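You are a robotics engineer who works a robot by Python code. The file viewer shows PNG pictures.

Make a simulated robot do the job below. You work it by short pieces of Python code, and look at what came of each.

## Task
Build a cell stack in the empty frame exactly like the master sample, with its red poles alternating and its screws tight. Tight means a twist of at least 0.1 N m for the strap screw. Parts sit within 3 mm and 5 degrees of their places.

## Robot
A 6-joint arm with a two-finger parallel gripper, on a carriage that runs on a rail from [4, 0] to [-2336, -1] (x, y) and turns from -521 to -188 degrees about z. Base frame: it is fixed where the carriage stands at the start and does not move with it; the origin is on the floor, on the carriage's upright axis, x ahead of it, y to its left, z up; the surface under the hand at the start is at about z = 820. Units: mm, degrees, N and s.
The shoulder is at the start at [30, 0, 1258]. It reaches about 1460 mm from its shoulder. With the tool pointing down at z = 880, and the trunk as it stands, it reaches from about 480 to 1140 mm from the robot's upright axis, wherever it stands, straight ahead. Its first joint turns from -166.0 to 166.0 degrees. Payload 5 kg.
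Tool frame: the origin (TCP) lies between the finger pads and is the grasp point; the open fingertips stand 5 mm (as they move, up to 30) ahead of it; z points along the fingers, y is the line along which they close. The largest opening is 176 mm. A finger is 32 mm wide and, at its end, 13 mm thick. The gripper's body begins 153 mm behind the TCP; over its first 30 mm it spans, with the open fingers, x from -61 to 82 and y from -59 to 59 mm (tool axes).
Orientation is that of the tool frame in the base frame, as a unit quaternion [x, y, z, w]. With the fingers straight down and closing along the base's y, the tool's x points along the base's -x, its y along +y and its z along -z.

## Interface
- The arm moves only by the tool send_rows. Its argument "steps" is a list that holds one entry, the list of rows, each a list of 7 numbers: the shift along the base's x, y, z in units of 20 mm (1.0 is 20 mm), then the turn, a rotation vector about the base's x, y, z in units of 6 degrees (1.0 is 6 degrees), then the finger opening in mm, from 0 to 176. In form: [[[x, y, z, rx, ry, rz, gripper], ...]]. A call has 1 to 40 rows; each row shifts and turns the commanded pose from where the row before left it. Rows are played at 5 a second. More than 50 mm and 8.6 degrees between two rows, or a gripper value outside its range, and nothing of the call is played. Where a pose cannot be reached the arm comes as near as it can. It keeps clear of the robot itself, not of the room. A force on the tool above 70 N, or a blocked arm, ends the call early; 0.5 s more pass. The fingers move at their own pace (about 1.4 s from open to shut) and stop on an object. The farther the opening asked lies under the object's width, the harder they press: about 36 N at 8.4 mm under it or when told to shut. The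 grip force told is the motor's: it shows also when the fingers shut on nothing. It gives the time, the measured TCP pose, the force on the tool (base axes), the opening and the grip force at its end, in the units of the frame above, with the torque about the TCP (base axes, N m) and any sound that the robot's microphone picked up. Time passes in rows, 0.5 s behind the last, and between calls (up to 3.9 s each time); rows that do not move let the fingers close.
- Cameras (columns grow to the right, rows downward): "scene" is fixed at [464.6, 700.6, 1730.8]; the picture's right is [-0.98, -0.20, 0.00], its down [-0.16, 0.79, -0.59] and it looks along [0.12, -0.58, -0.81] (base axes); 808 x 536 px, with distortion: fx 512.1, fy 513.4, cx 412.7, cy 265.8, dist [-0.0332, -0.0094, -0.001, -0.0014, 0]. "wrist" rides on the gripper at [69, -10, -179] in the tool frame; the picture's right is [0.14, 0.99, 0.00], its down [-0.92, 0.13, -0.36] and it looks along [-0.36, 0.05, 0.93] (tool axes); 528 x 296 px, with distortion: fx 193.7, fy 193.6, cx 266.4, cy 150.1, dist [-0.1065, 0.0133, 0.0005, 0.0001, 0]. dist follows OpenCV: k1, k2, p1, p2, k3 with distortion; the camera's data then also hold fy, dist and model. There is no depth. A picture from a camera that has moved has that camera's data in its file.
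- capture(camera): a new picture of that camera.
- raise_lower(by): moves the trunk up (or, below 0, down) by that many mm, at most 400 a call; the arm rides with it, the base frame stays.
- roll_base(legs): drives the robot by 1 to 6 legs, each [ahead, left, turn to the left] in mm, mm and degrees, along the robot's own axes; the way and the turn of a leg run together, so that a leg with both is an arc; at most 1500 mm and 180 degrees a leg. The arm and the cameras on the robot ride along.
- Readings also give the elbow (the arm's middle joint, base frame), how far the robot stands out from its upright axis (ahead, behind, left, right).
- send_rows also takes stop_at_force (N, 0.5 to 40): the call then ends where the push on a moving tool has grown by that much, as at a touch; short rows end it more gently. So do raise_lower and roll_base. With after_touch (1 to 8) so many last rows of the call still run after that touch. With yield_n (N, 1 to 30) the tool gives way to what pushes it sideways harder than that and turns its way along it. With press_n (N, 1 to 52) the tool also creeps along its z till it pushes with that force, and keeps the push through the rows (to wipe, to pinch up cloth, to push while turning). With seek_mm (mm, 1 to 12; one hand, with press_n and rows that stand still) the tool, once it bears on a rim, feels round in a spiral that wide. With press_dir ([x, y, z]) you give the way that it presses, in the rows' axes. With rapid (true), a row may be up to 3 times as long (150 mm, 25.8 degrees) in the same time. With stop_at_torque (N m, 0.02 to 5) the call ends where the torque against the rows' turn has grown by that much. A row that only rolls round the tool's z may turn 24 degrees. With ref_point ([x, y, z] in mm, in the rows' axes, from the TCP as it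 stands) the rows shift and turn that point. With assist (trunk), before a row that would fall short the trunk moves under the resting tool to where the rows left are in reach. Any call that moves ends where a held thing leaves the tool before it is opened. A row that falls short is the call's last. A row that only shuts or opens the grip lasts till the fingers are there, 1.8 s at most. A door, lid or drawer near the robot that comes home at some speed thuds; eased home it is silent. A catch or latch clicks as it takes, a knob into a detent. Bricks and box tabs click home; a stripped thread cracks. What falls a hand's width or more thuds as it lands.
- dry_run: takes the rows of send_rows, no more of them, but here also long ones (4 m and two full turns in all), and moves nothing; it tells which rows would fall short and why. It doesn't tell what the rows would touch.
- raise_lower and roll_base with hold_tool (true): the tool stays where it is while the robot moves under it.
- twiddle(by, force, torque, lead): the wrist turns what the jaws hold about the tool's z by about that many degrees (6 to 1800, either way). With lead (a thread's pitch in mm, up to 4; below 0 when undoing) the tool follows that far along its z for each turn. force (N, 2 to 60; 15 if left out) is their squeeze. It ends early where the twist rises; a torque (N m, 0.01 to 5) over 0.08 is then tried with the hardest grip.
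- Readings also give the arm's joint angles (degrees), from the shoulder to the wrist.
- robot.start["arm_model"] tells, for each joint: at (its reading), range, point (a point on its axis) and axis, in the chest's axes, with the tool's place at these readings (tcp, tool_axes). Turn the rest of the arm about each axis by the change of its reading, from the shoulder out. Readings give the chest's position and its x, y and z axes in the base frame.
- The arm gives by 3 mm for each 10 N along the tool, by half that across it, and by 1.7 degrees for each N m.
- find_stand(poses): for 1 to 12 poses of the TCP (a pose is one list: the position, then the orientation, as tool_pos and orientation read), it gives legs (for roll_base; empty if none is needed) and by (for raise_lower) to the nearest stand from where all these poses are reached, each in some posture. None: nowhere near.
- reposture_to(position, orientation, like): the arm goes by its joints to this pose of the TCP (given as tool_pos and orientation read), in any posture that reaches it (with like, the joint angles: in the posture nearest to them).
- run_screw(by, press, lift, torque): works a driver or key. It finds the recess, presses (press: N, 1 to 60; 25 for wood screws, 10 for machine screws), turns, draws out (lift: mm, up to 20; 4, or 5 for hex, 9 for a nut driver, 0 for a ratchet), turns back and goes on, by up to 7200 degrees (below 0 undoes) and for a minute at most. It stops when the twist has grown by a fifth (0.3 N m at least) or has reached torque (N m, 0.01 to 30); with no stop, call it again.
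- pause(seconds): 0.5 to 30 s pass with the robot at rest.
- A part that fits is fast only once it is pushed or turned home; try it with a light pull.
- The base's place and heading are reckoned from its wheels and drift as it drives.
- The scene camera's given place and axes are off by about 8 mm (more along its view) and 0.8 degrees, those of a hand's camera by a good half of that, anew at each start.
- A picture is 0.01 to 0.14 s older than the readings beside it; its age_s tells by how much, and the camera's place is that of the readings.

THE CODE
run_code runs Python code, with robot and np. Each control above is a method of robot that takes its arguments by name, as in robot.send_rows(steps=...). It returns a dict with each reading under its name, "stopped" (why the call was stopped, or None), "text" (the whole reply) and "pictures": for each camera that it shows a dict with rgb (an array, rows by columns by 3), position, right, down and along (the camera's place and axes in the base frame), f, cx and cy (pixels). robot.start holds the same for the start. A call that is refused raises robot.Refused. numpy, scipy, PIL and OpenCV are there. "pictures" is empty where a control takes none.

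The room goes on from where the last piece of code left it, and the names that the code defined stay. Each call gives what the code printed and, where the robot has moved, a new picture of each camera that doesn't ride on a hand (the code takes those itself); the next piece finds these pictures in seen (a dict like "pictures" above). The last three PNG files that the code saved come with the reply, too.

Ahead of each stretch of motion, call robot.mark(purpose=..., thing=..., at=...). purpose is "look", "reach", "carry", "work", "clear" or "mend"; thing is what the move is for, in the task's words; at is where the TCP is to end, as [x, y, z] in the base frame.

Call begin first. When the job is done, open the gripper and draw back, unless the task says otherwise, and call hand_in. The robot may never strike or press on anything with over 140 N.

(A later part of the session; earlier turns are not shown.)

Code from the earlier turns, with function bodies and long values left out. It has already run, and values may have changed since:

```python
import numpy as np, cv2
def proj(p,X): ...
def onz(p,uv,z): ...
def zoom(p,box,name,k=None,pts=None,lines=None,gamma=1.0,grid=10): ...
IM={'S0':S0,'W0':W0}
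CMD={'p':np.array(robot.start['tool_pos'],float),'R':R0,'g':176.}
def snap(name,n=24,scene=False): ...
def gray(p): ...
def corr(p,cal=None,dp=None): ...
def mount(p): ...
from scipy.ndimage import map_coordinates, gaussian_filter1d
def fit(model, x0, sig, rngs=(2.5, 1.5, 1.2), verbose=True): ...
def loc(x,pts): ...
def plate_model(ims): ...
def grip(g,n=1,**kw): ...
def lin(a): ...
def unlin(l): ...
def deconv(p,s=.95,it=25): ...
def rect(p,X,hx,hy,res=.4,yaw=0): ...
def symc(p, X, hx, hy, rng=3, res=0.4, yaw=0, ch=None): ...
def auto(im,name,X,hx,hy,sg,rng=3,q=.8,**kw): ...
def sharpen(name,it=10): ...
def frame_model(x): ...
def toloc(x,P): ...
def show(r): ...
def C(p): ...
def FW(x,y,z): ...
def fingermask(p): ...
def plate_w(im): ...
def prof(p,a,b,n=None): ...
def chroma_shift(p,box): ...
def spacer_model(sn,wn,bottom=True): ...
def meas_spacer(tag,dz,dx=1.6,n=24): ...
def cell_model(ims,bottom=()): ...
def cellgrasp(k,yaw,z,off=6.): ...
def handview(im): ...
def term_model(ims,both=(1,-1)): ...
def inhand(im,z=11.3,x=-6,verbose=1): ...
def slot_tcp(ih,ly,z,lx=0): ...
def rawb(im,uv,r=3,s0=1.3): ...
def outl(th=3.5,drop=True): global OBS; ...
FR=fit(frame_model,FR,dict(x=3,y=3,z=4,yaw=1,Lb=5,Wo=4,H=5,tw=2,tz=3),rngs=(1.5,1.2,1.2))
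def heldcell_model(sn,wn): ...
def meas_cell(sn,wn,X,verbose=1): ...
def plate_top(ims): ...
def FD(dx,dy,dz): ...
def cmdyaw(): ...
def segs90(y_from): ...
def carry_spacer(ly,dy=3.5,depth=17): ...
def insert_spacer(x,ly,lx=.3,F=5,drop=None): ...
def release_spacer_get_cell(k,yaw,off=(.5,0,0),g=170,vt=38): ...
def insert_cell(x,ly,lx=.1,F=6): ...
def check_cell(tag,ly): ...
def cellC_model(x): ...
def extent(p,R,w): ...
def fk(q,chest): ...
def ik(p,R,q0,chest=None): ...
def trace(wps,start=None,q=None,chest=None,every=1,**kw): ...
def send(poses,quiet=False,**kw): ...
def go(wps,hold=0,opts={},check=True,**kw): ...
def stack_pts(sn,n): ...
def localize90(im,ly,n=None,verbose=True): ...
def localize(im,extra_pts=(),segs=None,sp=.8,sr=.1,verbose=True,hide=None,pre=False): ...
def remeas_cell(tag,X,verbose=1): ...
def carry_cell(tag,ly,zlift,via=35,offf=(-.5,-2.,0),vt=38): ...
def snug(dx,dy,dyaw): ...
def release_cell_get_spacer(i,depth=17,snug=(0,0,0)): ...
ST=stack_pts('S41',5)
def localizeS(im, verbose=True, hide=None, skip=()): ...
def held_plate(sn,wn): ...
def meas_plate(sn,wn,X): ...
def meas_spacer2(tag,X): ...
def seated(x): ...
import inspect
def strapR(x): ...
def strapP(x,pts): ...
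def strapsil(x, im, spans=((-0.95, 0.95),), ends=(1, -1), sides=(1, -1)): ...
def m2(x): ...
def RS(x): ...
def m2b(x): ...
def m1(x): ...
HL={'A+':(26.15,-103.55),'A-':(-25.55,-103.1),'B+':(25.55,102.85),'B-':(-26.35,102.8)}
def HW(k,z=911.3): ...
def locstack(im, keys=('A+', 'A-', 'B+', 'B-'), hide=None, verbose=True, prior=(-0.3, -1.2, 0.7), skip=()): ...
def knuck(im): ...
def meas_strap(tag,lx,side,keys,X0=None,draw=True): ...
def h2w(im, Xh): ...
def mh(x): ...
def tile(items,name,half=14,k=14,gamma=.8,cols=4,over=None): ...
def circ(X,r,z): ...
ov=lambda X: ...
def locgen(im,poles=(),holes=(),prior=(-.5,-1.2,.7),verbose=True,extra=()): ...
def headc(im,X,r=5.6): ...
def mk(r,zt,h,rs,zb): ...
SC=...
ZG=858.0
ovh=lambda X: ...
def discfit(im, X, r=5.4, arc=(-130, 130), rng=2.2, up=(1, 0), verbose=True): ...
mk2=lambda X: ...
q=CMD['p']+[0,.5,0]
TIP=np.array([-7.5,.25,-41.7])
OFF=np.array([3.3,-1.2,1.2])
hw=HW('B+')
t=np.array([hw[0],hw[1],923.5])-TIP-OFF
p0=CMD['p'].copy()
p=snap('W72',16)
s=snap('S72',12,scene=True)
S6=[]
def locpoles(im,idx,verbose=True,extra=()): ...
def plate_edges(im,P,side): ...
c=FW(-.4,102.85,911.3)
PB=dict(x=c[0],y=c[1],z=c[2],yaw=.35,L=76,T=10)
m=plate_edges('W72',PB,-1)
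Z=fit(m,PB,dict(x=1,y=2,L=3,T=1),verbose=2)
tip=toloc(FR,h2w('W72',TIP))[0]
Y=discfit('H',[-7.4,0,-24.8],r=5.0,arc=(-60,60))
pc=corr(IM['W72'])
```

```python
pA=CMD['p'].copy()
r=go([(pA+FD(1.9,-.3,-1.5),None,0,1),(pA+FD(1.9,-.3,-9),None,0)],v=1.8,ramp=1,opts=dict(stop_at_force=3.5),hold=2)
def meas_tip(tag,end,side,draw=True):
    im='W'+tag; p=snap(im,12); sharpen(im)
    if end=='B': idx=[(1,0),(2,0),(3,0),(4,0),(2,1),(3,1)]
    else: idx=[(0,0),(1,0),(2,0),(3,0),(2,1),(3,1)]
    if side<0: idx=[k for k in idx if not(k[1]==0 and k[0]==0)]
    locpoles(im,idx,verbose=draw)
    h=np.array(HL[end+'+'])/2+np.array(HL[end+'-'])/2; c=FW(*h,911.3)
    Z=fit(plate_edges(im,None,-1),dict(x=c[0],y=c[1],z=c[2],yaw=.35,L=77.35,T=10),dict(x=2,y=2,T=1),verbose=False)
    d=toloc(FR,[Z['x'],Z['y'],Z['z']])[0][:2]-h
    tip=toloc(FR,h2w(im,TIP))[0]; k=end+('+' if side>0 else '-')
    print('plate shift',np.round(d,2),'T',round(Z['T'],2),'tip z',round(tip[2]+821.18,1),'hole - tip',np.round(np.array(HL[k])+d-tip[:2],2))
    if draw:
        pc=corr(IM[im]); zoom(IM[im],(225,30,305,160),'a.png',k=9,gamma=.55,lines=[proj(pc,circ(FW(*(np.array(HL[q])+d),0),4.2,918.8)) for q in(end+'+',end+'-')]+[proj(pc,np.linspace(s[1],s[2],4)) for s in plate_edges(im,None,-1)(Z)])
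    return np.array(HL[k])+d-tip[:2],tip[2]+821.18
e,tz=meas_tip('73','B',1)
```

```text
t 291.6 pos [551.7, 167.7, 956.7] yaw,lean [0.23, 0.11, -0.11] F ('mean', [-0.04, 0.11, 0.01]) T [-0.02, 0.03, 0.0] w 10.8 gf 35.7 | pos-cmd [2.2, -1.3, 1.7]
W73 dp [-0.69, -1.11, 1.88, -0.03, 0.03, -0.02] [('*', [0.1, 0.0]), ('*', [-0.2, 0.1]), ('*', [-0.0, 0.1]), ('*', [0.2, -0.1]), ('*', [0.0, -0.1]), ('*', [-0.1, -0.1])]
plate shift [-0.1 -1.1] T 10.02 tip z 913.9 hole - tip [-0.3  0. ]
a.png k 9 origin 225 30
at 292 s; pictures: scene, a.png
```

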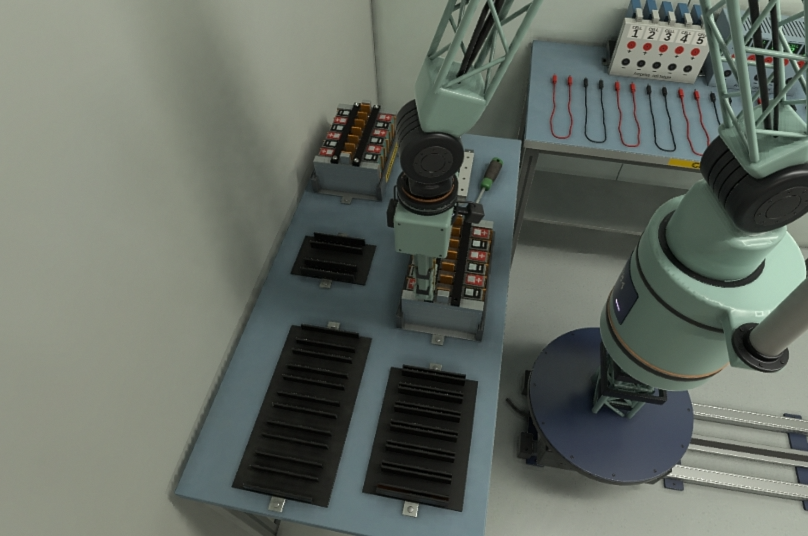

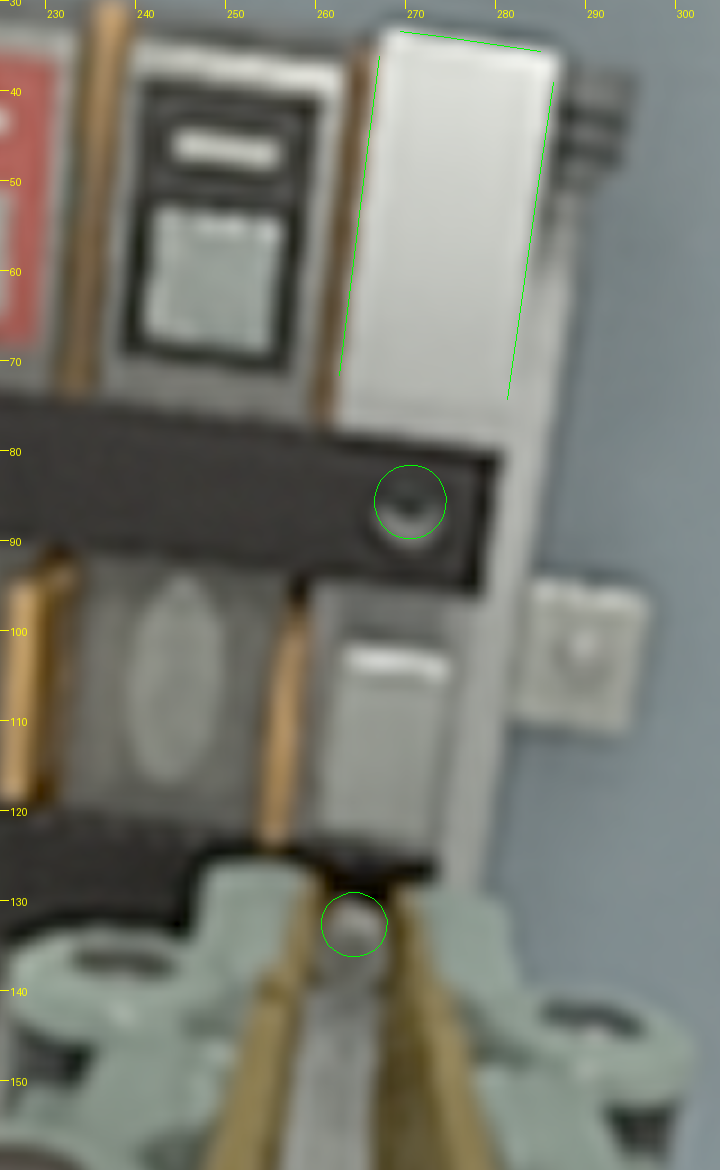

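```python
pA=CMD['p'].copy()
r=go([(pA+FD(-.2,0,-7),None,0)],v=1.0,ramp=1,opts=dict(stop_at_force=3.5),hold=2)
print(r['text'])
e,tz=meas_tip('74','B',1)
```

```text
t 293.4 pos [552.0, 167.7, 951.4] yaw,lean [0.23, 0.11, -0.11] F [-0.2, 0.9, -1.0] T [-0.06, 0.04, -0.02] w 10.8 gf 35.5 | pos-cmd [2.7, -1.3, 1.2]
  > stopped in row 7: the force on the tool changed by as much as was asked; the commanded pose now lies on the row's line, as far along as the tool got
clock: 293.4
tool_pos: [552.0, 167.7, 951.4]
orientation: [-0.002, 1.0, 0.001, -0.001]
force: [-0.2, 0.9, -1.0]
torque: [-0.06, 0.04, -0.02]
width: 10.8
gripper_force: 35.5
joint angles: [-17.7, 28.5, 0.0, 132.0, 0.4, 19.6, 17.0]
elbow: [363.4, 103.6, 1715.6]
joints allow a turn about the tool's z of: [150.0, -190.0]
trunk travel left (down, up): [-130.0, 220.0]
robot x, y, heading: [2.9, -1.7, 0.1]
stands out: [618.0, 2566.0, 343.0, 247.0]
chest position: [-0.3, 1.7, 1163.3]
chest axes: [[1.0, 0.0, -0.0001], [0.0, 1.0, 0.0], [0.0001, 0.0, 1.0]]
stopped in row 7: the force on the tool changed by as much as was asked; the commanded pose now lies on the row's line, as far along as the tool got
W74 dp [-2.03, -1.66, 1.64, 0.07, -0.02, -0.08] [('*', [0.1, -0.1]), ('*', [-0.1, 0.2]), ('*', [-0.1, 0.1]), ('*', [0.1, -0.1]), ('*', [-0.0, -0.1]), ('*', [0.1, -0.1])]
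plate shift [-0.1 -0.9] T 10.02 tip z 908.9 hole - tip [-0.8  0. ]
a.png k 9 origin 225 30
at 293 s; pictures: scene, a.png
```

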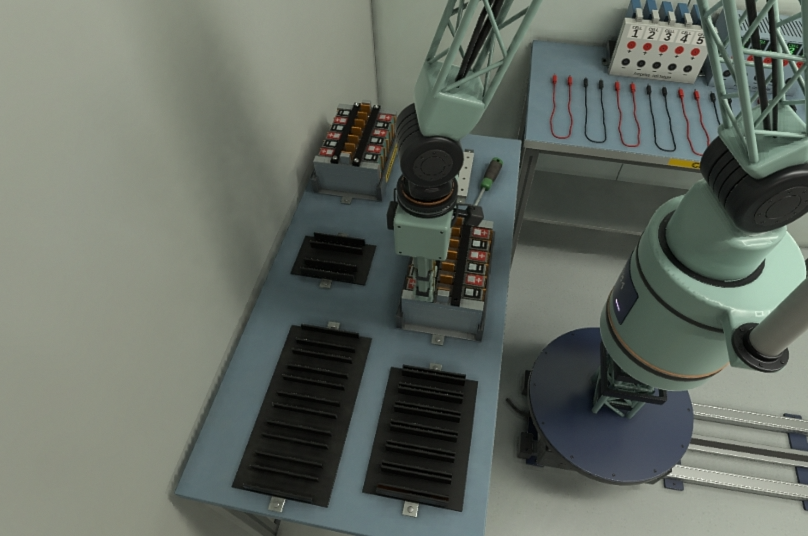

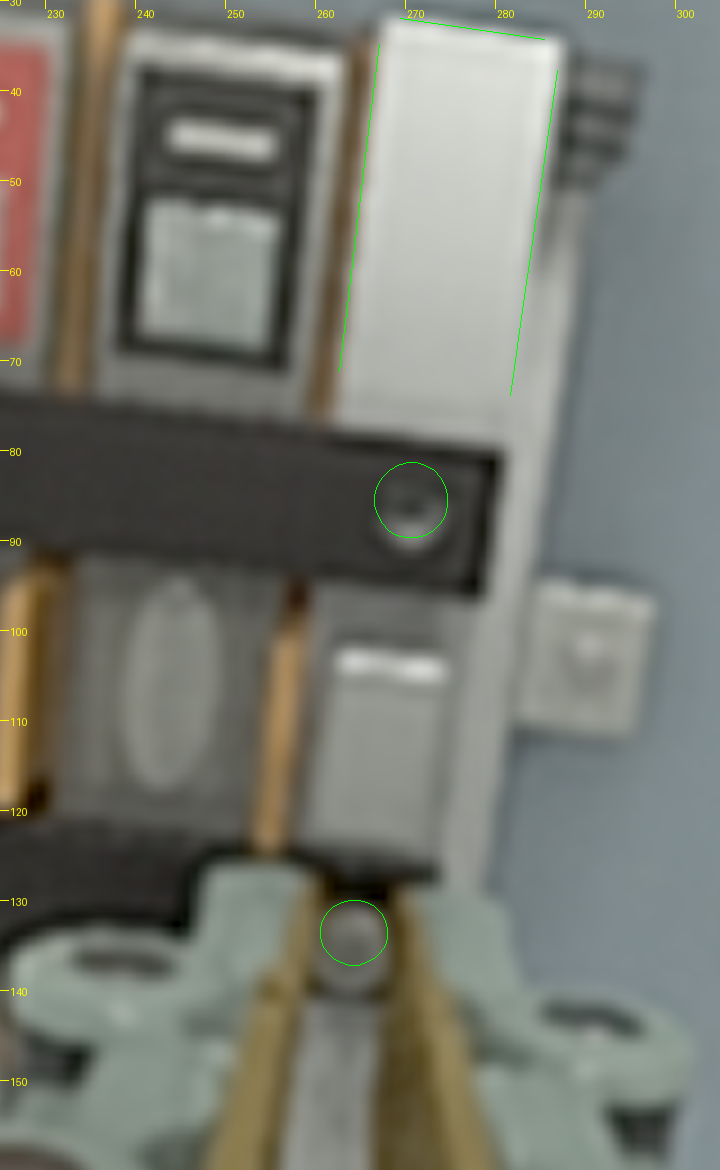

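```python
robot.mark(purpose="clear",thing="strap screw",at=[float(v) for v in CMD['p']+[0,0,38]])
r=grip(22,2)
p=snap('W75',12); sharpen('W75'); handview('W75')
Y=discfit('H',[-7.8,0,-25],r=5.0,arc=(-120,120))
tile([('H',Y)],'b.png',half=16,k=24,cols=1,over=lambda X:[circ(X,5.4,X[2])],gamma=.6)
```

```text
t 294.4 pos [553.3, 168.2, 950.1] yaw,lean [0.23, 0.11, -0.11] F ('mean', [0.18, 0.16, -0.35]) T [0.02, 0.01, 0.01] w 21.6 gf 0.0 | pos-cmd [4.0, -0.8, -0.1]
H disc [ -9.    1.3 -25. ] r 5.1 n 40 rms 0.12
at 294 s; pictures: scene, b.png
```

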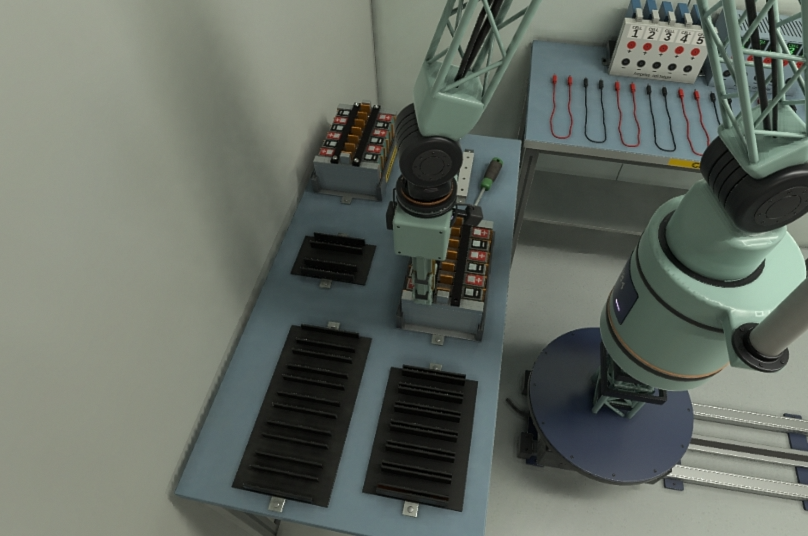

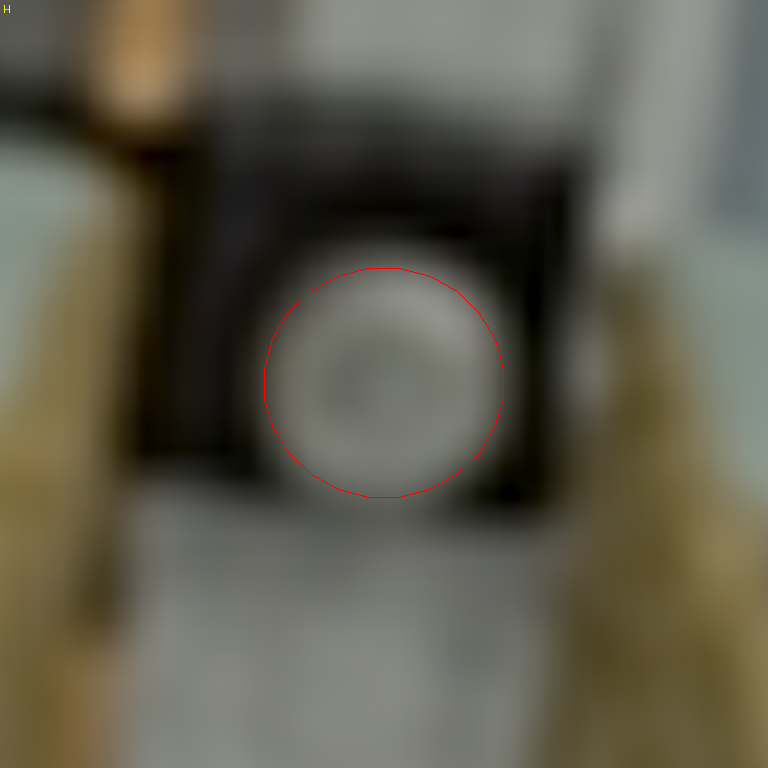

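```python
SC['B']=np.array([586.6,-281.8,833])
OFF=np.array([3.2,-.6,0.6])
def to_screw(k,dx,tag,mid=None):
    g=np.array([SC[k][0]+dx,SC[k][1],ZG])
    robot.mark(purpose="reach",thing="strap screw",at=g.tolist())
    pA=CMD['p'].copy(); t=g-OFF
    r=go([(pA+[0,0,14],None,22,3,9),(np.r_[pA[:2],992],None,22,22,30),((t[0],t[1],975),0.3,26,60),(t+[0,0,22],0.3,26,0),(t,0.3,26,0,11)],hold=2,ramp=1.5)
    return look_screw(tag,dx)
def look_screw(tag,dx,Y0=None):
    p=snap('W'+tag,12); sharpen('W'+tag); q=corr(handview('W'+tag))
    if Y0 is None:
        # coarse search: brightest round spot between the pads
        best=None; g=cv2.GaussianBlur(gray(p).astype(np.float32),(0,0),1)
        for x in np.arange(-dx-5,-dx+5.1,.5):
            for y in np.arange(-5,5.1,.5):
                a=proj(q,circ([x,y],3.6,-24.8)); b=proj(q,circ([x,y],6.8,-24.8))
                v=map_coordinates(g,a.T[::-1],order=1).mean()-map_coordinates(g,b.T[::-1],order=1).mean()
                if best is None or v>best[0]: best=(v,x,y)
        Y0=[best[1],best[2],-24.8]
    Y=discfit('H',Y0,r=5.0,arc=(-120,120))
    tile([('H',Y)],'b.png',half=18,k=20,cols=1,over=lambda X:[circ(X,5.4,X[2]),circ(X,2.7,X[2]-17.2)],gamma=.6)
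    return Y
Y=to_screw('B',8,'76')
locgen('W76',['p1','p2','p3','p4'],['h1','h2','h3','h4'])
print('hand',np.round(h2w('W76',[0,0,0]),1),'screw',np.round(h2w('W76',Y),1))
zoom(IM['W76'],(0,0,528,296),'a.png',k=3,grid=50,gamma=.7)
```

```text
t 298.7 pos [594.8, -281.9, 860.0] yaw,lean [0.23, 0.11, -0.11] F ('mean', [0.03, -0.38, -0.2]) T [-0.03, -0.05, 0.01] w 25.7 gf 0.0 | pos-cmd [3.4, -0.7, 2.6]
H disc [ -9.5   0.9 -24.8] r 5.03 n 40 rms 0.24
W76 dp [-1.04, 0.01, -0.12, -0.06, -0.02, -0.12] [('h1', [-0.0, 0.0]), ('h2', [-0.1, -0.0]), ('h3', [0.1, 0.0]), ('h4', [-0.0, -0.0])]
hand [[ 595.6 -282.2  860.2]] screw [[ 586.1 -281.3  835.4]]
a.png k 3 origin 0 0
at 299 s; pictures: scene, b.png, a.png
```

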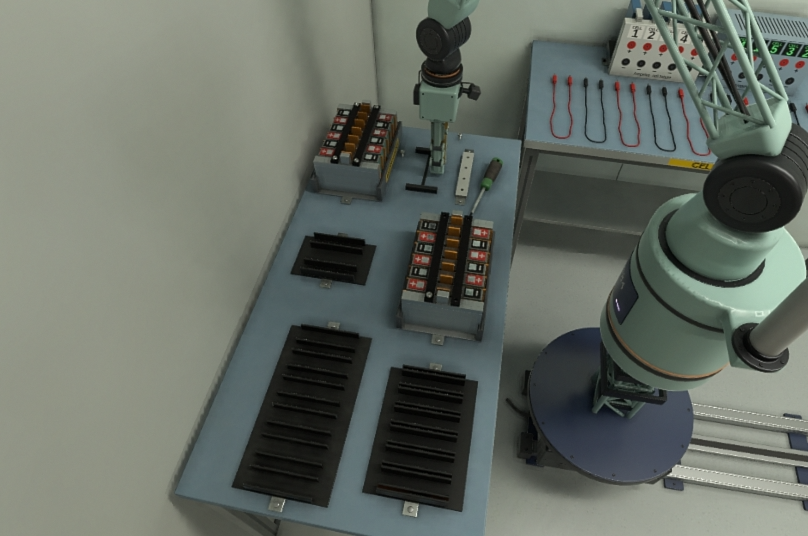

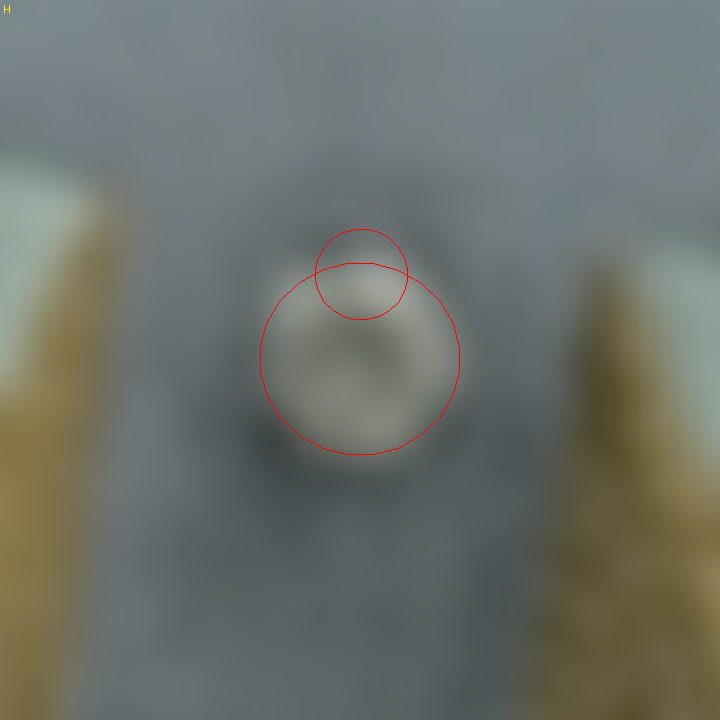

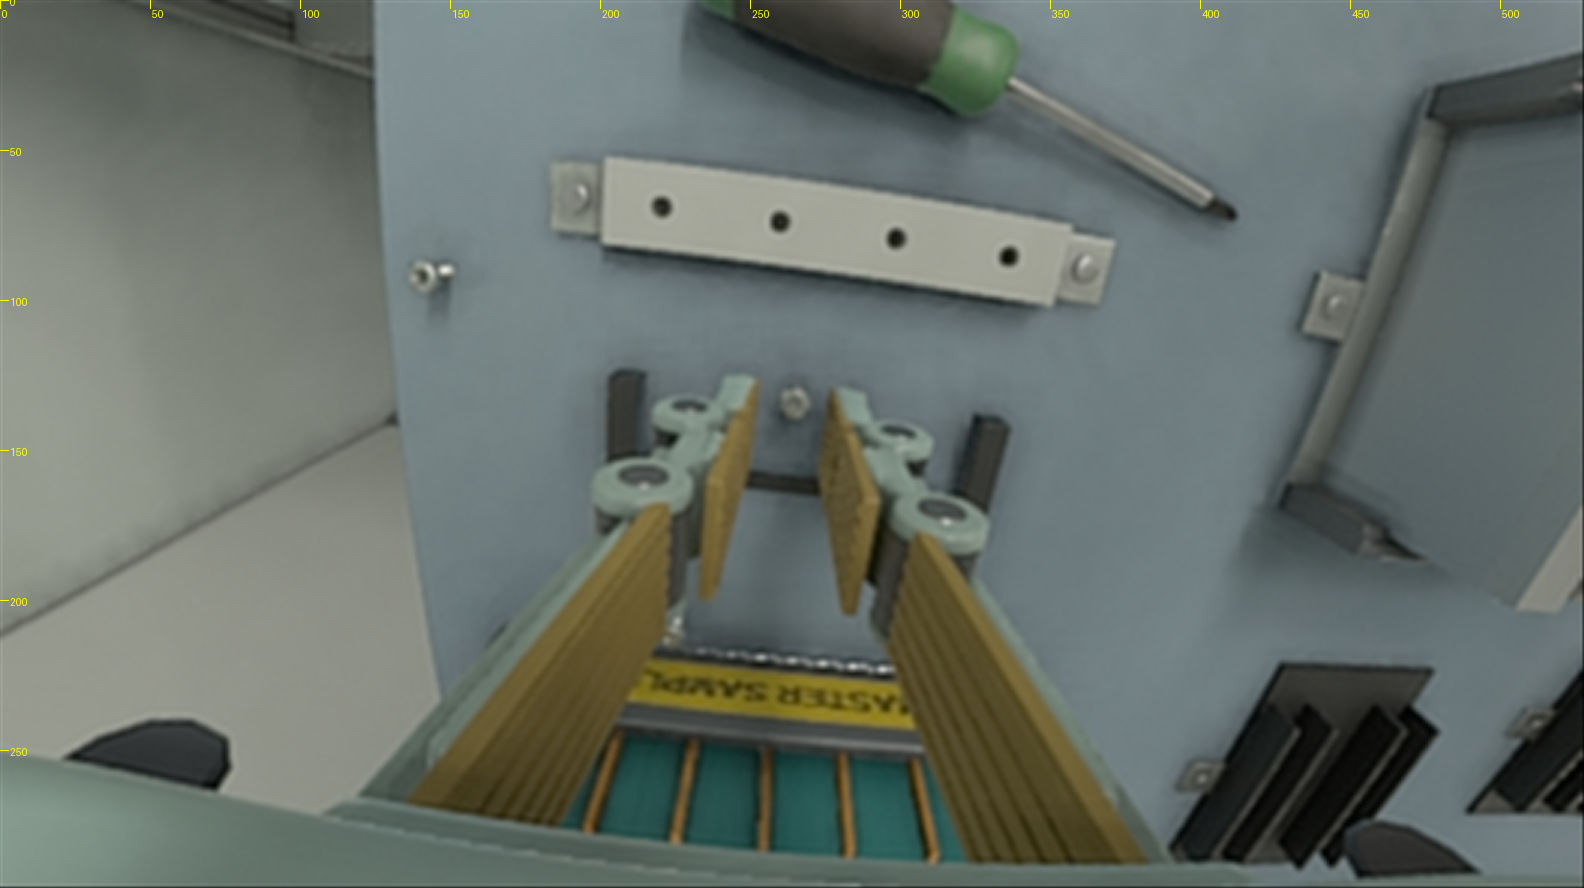

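```python
r=go([(CMD['p']+[-.4,.9,-2.0],None,19)],v=2,ramp=1,hold=2)
Y=look_screw('77',8,[-8.7,0,-24.8])
locgen('W77',[],['h1','h2','h3','h4']); hz=h2w('W77',[0,0,0])[0][2]; print('hand z',hz)
def close_screw(tag,Y,hz):
    q=CMD['p']+[0,Y[1]*.9 if abs(Y[1])>.25 else 0,0]
    pre=[(q,CMD['R'],19)]*2 if abs(Y[1])>.25 else []
    r=send(pre+[(q,CMD['R'],0)]*2)
    p=snap('W'+tag,12); sharpen('W'+tag); handview('W'+tag)
    Y2=discfit('H',[Y[0],0,833.5-hz],r=5.0,arc=(-60,60))
    tile([('H',Y2)],'b.png',half=18,k=20,cols=1,over=lambda X:[circ(X,5.4,X[2]),circ(X,2.7,X[2]-17.2)],gamma=.6)
    return r,Y2
if abs(Y[1])<1.0 and 856.5<hz<859.6:
    r,Y2=close_screw('78',Y,hz)
```

```text
t 300.1 pos [593.3, -282.0, 858.4] yaw,lean [0.23, 0.11, -0.11] F ('mean', [-0.16, 0.36, -0.59]) T [0.0, -0.01, 0.0] w 18.4 gf 0.0 | pos-cmd [2.3, -1.7, 3.0]
H disc [ -7.3   1.2 -24.8] r 5.08 n 40 rms 0.12
W77 dp [-0.53, 1.02, 1.24, -0.13, -0.0, -0.11] [('h1', [-0.0, 0.0]), ('h2', [0.0, 0.0]), ('h3', [0.0, 0.1]), ('h4', [-0.0, -0.1])]
hand z 858.3472292065337
at 300 s; pictures: scene, b.png
```

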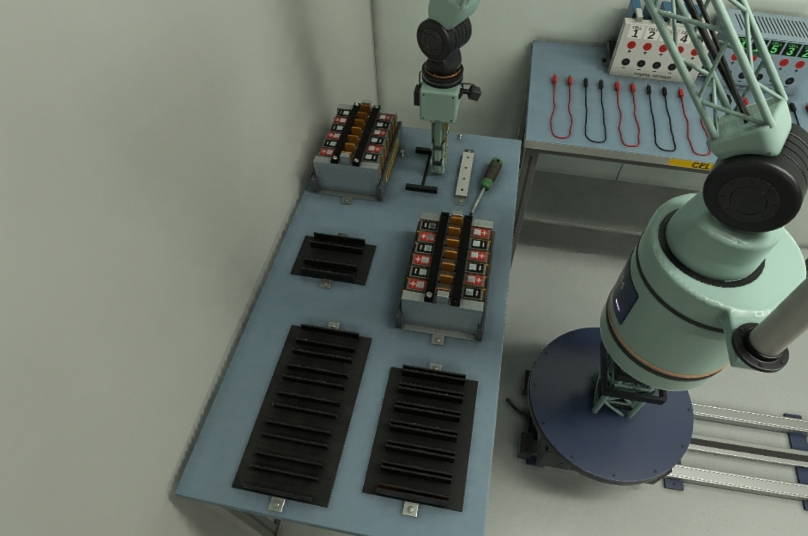

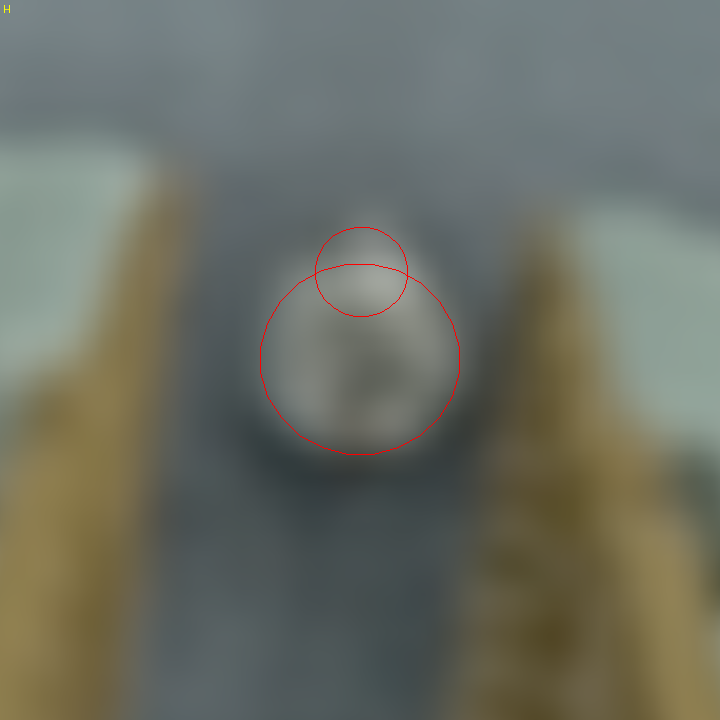

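```python
r=go([(CMD['p']+[0,1.1,0],None,18.4 if 0 else 19)],v=2,ramp=1,hold=1)
Y=look_screw('77',8,[-7.3,0.2,-24.8])
if abs(Y[1])<.8:
    Yh=Y.copy(); r,Y2=close_screw('78',Y*[1,0 if abs(Y[1])<.5 else 1,1],hz)
```

```text
t 300.8 pos [594.4, -280.4, 858.3] yaw,lean [0.23, 0.11, -0.11] F [0.6, 0.1, -0.2] T [0.04, 0.0, -0.01] w 18.4 gf 0.0 | pos-cmd [3.4, -1.2, 2.9]
H disc [ -8.5  -0.4 -24.8] r 5.05 n 39 rms 0.2
t 301.8 pos [594.3, -280.4, 858.3] yaw,lean [0.23, 0.11, -0.11] F ('mean', [0.07, -0.13, 0.09]) T [-0.01, 0.01, 0.02] w 10.8 gf 35.4 | pos-cmd [3.3, -1.2, 2.9]
H disc [ -8.   -0.1 -24.9] r 5.01 n 39 rms 0.1
at 302 s; pictures: scene, b.png
```

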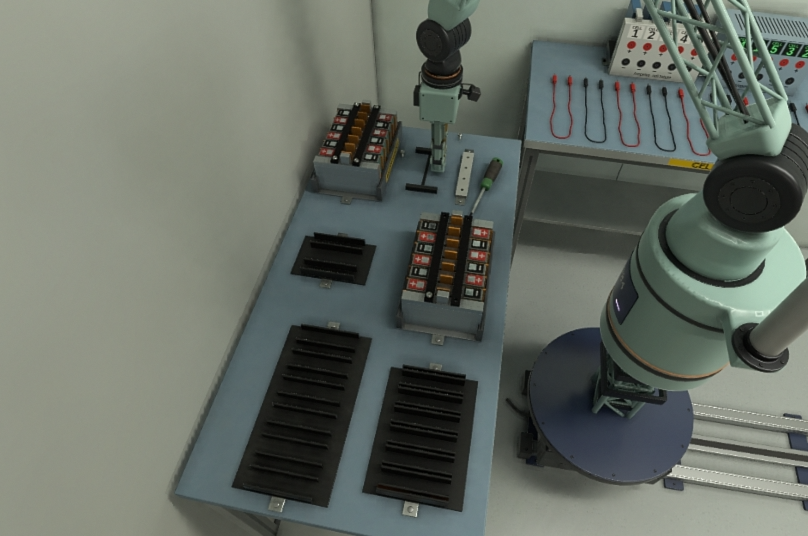

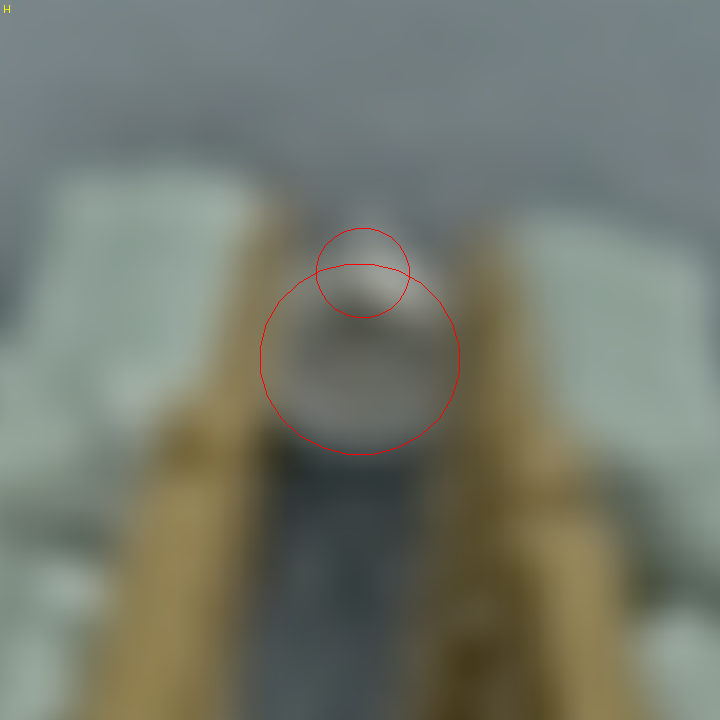

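```python
TIP=np.array([-8.4,-.3,-41.9])
OFF=np.array([2.8,-1.5,1.0])
def carry_screw(k,tag):
    hw=HW(k)
    robot.mark(purpose="carry",thing="strap screw",at=[float(hw[0]-TIP[0]),float(hw[1]),951.0])
    t=np.array([hw[0],hw[1],923.0])-TIP-OFF
    p0=CMD['p'].copy(); d=(t-p0); d[2]=0; d/=np.linalg.norm(d)
    r=go([(p0+[0,0,20],None,0,10,25),(np.r_[(p0+d*35)[:2],992],None,0,55),((t[0],t[1],992),0.3,0,14),(t,0.3,0,0,14)],hold=2)
    return meas_tip(tag,k[0],1 if k[1]=='+' else -1)
e,tz=carry_screw('A+','79')
zoom(IM['W79'],(200,20,470,250),'b.png',k=5,grid=50,gamma=.7)
```

```text
t 304.9 pos [553.9, -38.5, 967.3] yaw,lean [0.23, 0.11, -0.11] F ('mean', [-0.08, 0.42, -0.29]) T [-0.01, -0.01, -0.03] w 10.8 gf 36.0 | pos-cmd [3.2, -2.2, 3.4]
W79 dp [-0.3, -0.58, 0.42, -0.06, 0.05, 0.05] [('*', [0.0, -0.0]), ('*', [-0.1, 0.0]), ('*', [0.1, 0.0]), ('*', [-0.0, -0.0]), ('*', [0.0, 0.0])]
plate shift [0.4 0.5] T 10.02 tip z 924.0 hole - tip [-0.1  1.1]
a.png k 9 origin 225 30
b.png k 5 origin 200 20
at 305 s; pictures: scene, a.png, b.png
```

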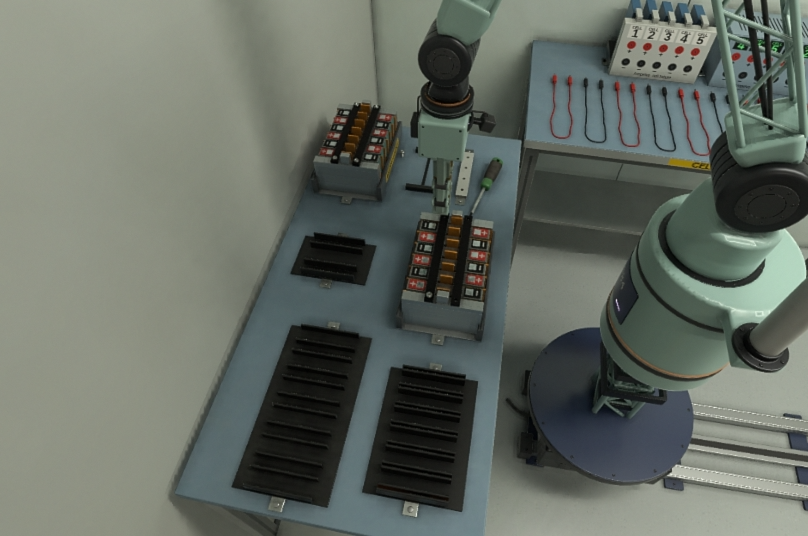

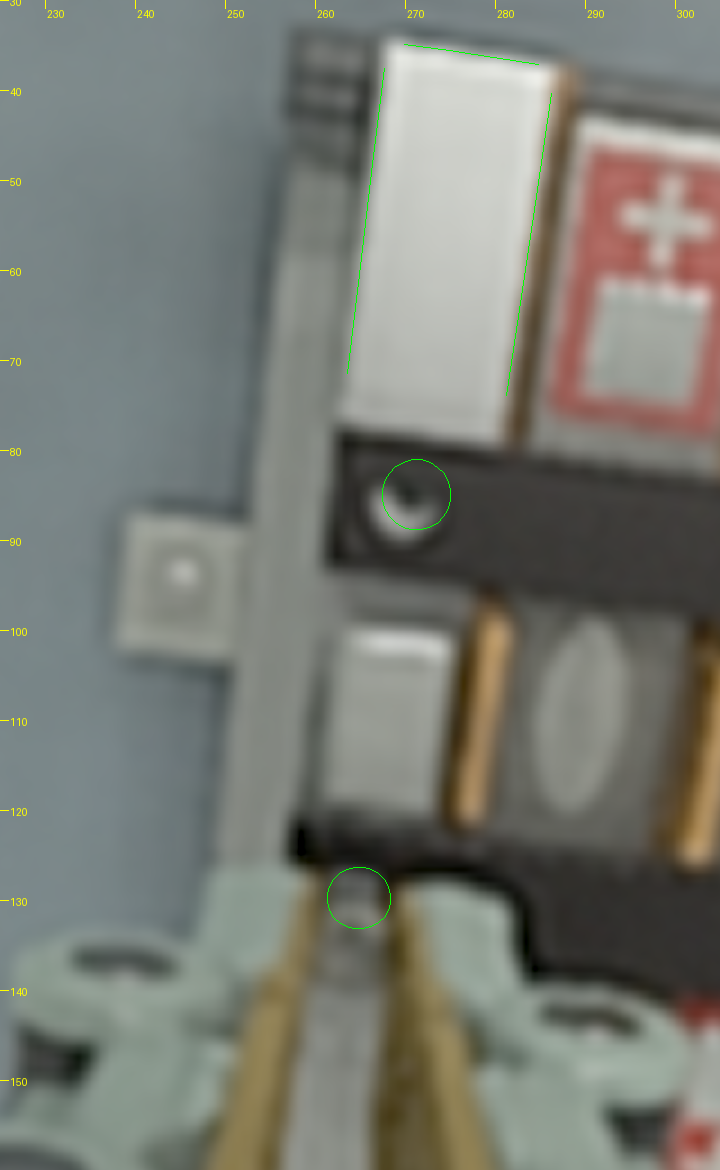

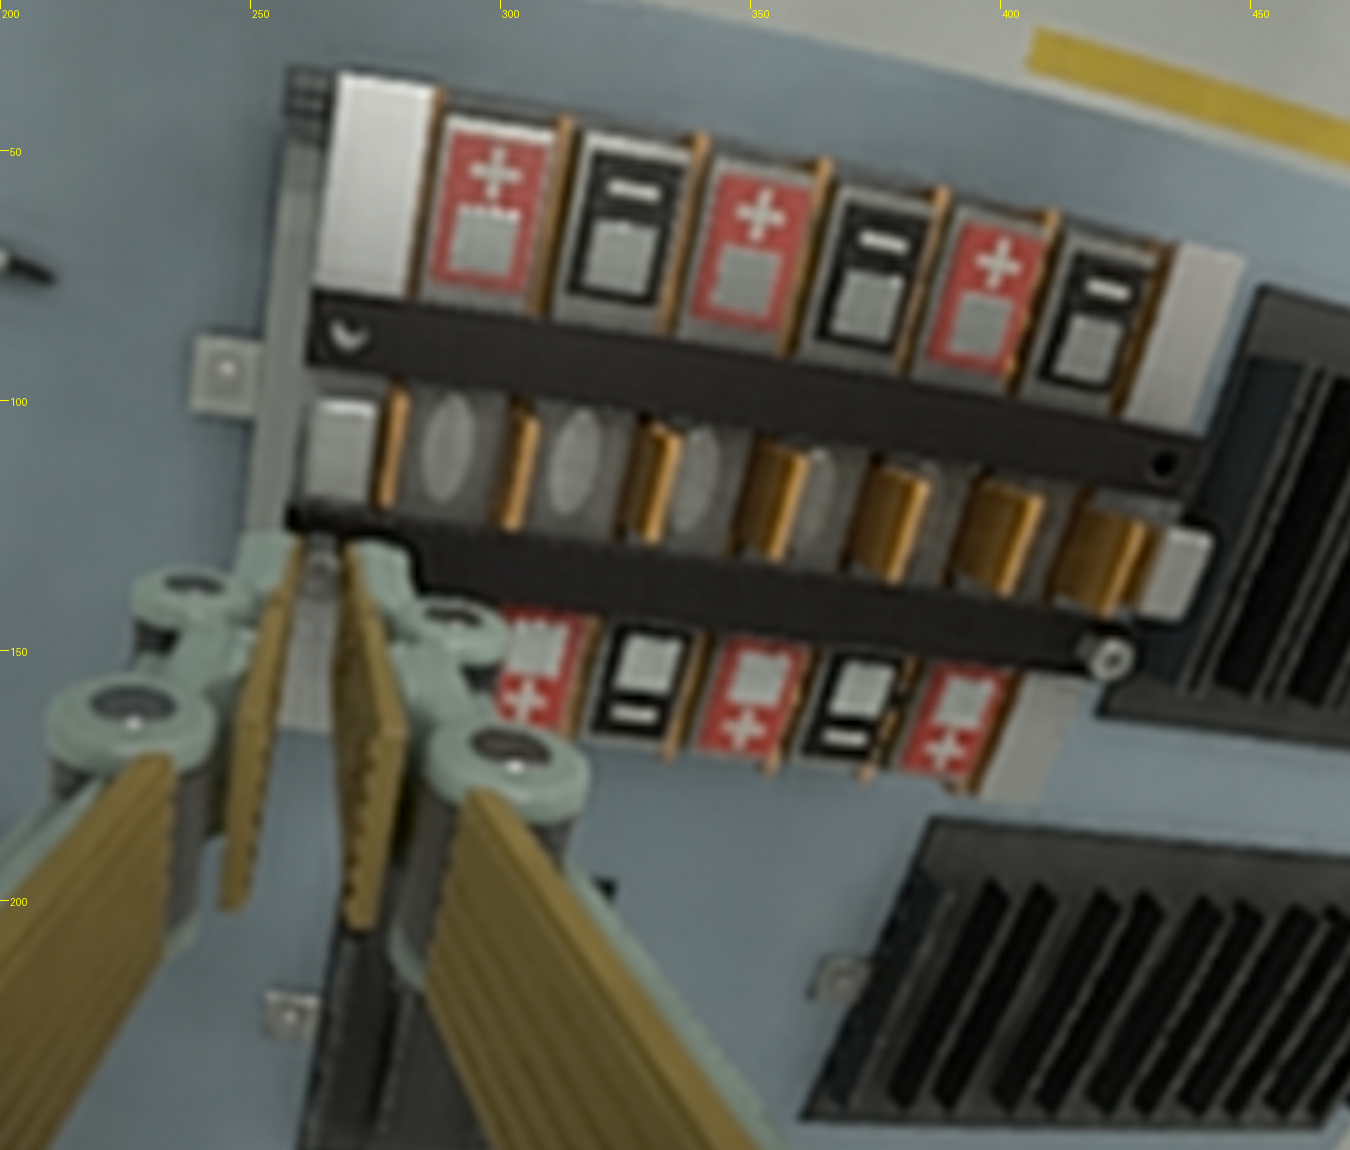

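```python
_s=inspect.getsource(meas_tip).replace("yaw=.35","yaw=.32+np.degrees((HL[end+'+'][1]-HL[end+'-'][1])/51.8)"); exec(_s); MT_SRC=_s
pA=CMD['p'].copy()
r=go([(pA+FD(0,.4,-2.5),None,0,1),(pA+FD(0,.4,-10),None,0)],v=2,ramp=1,opts=dict(stop_at_force=3.5),hold=2)
e,tz=meas_tip('80','A',1)
def seat(e,tz,tag,end,side):
    pA=CMD['p'].copy()
    r=go([(pA+FD(e[0],e[1],-min(1.0,max(0,tz-912.5))),None,0,.5),(pA+FD(e[0],e[1],907.0-tz),None,0)],v=1.0,ramp=1,opts=dict(stop_at_force=3.5),hold=2)
    return meas_tip(tag,end,side)
if not r['stopped'] and np.hypot(*e)<1.3:
    e,tz=seat(e,tz,'81','A',1)
```

```text
t 306.9 pos [555.0, -37.5, 957.5] yaw,lean [0.23, 0.11, -0.11] F ('mean', [-0.21, 0.38, 0.08]) T [-0.01, 0.02, 0.01] w 10.8 gf 35.6 | pos-cmd [4.3, -1.6, 3.6]
W80 dp [-0.27, -0.45, 2.19, -0.03, 0.02, -0.02] [('*', [-0.1, 0.3]), ('*', [0.2, -0.1]), ('*', [-0.1, 0.0]), ('*', [0.2, 0.0]), ('*', [-0.0, -0.1]), ('*', [-0.1, -0.1])]
plate shift [ 0.3 -0.2] T 10.02 tip z 913.4 hole - tip [-0.7 -0.2]
a.png k 9 origin 225 30
t 308.9 pos [553.5, -37.0, 951.1] yaw,lean [0.23, 0.11, -0.11] F [-0.1, -0.4, 0.0] T [-0.01, 0.0, 0.04] w 10.8 gf 36.3 | pos-cmd [3.4, -0.9, 1.0]
  > stopped in row 8: the force on the tool changed by as much as was asked; the commanded pose now lies on the row's line, as far along as the tool got
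W81 dp [0.03, -0.56, 1.18, -0.04, 0.05, -0.01] [('*', [-0.0, 0.3]), ('*', [0.2, -0.1]), ('*', [-0.1, -0.0]), ('*', [0.0, -0.0]), ('*', [-0.0, -0.0]), ('*', [-0.1, -0.0])]
plate shift [ 0.3 -0.1] T 10.0 tip z 908.5 hole - tip [ 0.6 -0.9]
a.png k 9 origin 225 30
at 309 s; pictures: scene, a.png
```

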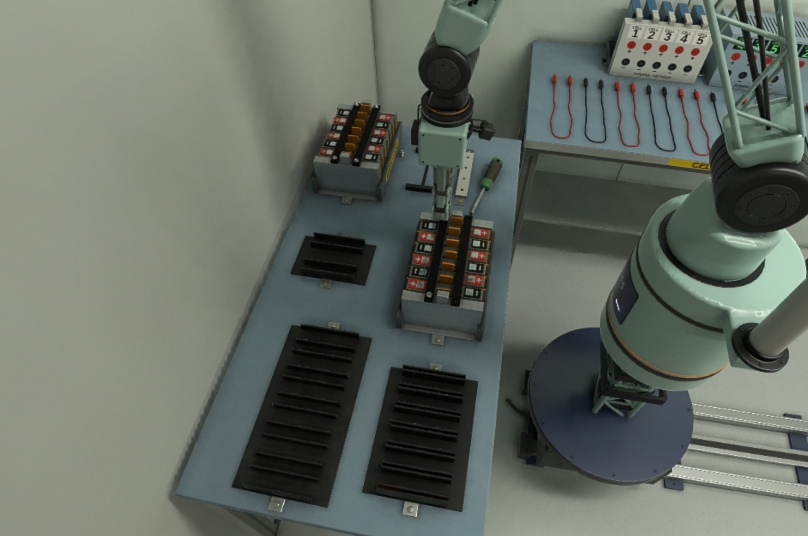

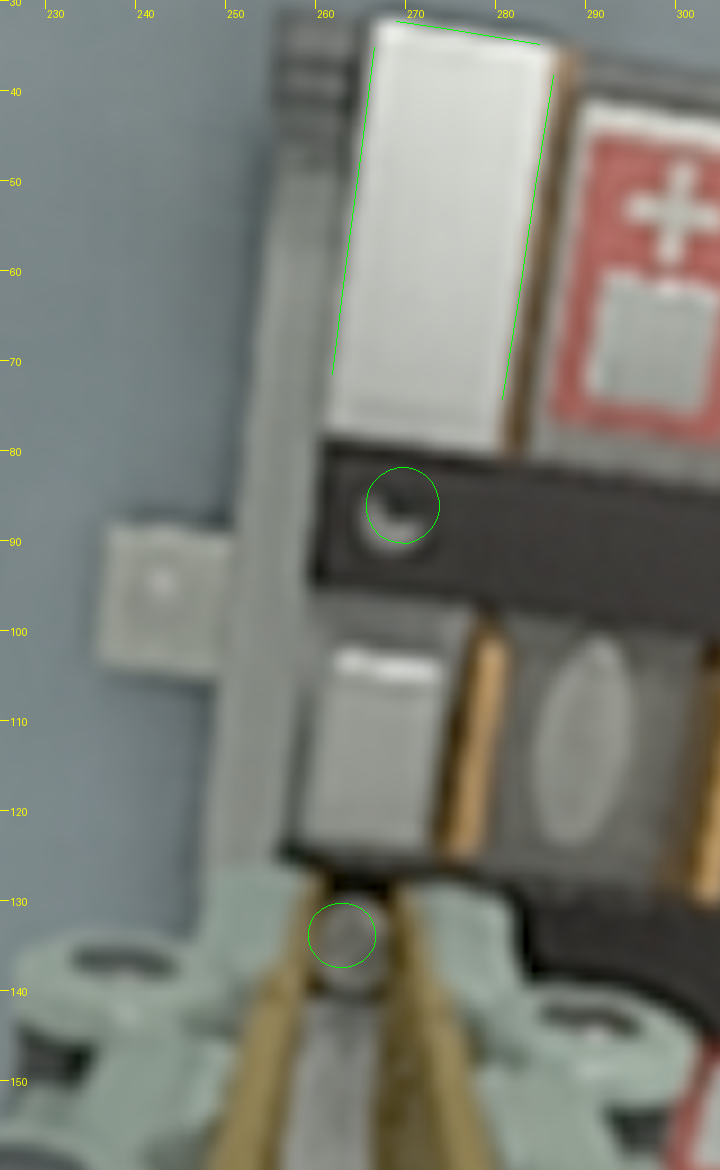

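```python
pc=corr(IM['W69'])
print(onz(pc,[(19,101),(113,111)],816.3),onz(pc,[(9,100),(99,112),(108,111)],831))
pc=corr(IM['W62'])
zoom(IM['W62'],(180,40,340,140),'a.png',k=8,gamma=.5,lines=[proj(pc,[(x,y,z) for x,y in [(672,-347),(705,-347),(705,-294),(672,-294),(672,-347)]]) for z in(828,)]+[proj(pc,[(715,-380,865),(715,-290,865)]),proj(pc,[(715,-380,817),(715,-290,817)])])
```

```text
[[ 664.5 -341.7  816.3]
 [ 664.5 -201.2  816.3]] [[ 660.7 -335.   831. ]
 [ 663.4 -207.5  831. ]
 [ 661.1 -195.7  831. ]]
a.png k 8 origin 180 40
at 309 s; pictures: a.png
```

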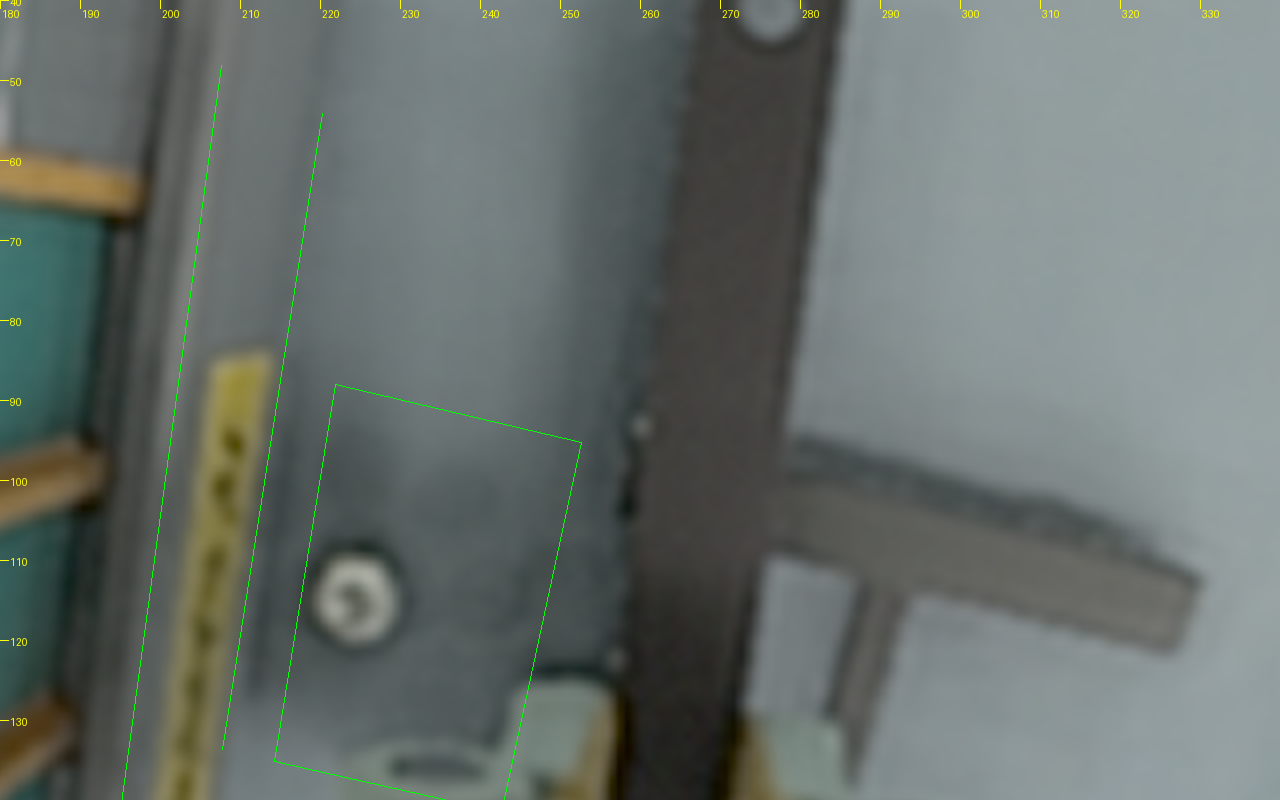

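```python
robot.mark(purpose="clear",thing="strap screw",at=[float(v) for v in CMD['p']+[0,0,38]])
r=grip(22,2)
SC['C']=np.array([696.6,-320.7,833]); OFF=np.array([3.3,-.8,1.8])
Y=to_screw('C',-8,'82')
locgen('W82',['p1','p2','p3','p4'],['h1','h2','h3','h4'])
print('hand',np.round(h2w('W82',[0,0,0]),1),'screw',np.round(h2w('W82',Y),1))
zoom(IM['W82'],(0,0,528,296),'a.png',k=3,grid=50,gamma=.7)
```

```text
t 309.7 pos [553.5, -37.0, 951.1] yaw,lean [0.23, 0.11, -0.11] F ('mean', [-0.09, -0.04, -0.18]) T [0.02, -0.01, 0.02] w 22.4 gf 0.1 | pos-cmd [3.4, -0.9, 1.0]
t 313.4 pos [688.8, -320.7, 858.6] yaw,lean [0.23, 0.11, -0.11] F ('mean', [-0.04, -0.1, -0.08]) T [-0.01, 0.01, 0.01] w 26.2 gf 0.0 | pos-cmd [3.5, -0.8, 2.4]
H disc [  7.7   1.  -24.8] r 5.07 n 40 rms 0.28
numpy/_core/fromnumeric.py:3860: RuntimeWarning: Mean of empty slice.
  return _methods._mean(a, axis=axis, dtype=dtype,
numpy/_core/_methods.py:144: RuntimeWarning: invalid value encountered in scalar divide
  ret = ret.dtype.type(ret / rcount)
Traceback (most recent call last):
  File "code138", line 6, in <module>
    locgen('W82',['p1','p2','p3','p4'],['h1','h2','h3','h4'])
    ~~~~~~^^^^^^^^^^^^^^^^^^^^^^^^^^^^^^^^^^^^^^^^^^^^^^^^^^^
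  File "code121", line 11, in locgen
    uv=proj(corr(p),PT[k])[0]; n=rawb(im,uv,3.2,1.4)
                                 ~~~~^^^^^^^^^^^^^^^
  File "code36", line 2, in rawb
    def rawb(im,uv,r=3,s0=1.3): p=IM[im]; return blob(dict(p,rgbf=p.get('raw',p['rgbf'])),uv,r,-1,s0)
                                                 ~~~~^^^^^^^^^^^^^^^^^^^^^^^^^^^^^^^^^^^^^^^^^^^^^^^^
  File "code8", line 10, in blob
    s=least_squares(f,[np.median(z),sign*40,u,v,s0,s0]); u,v=s.x[2:4]
ValueError: Initial guess is outside of provided bounds
at 313 s; pictures: scene, b.png
```

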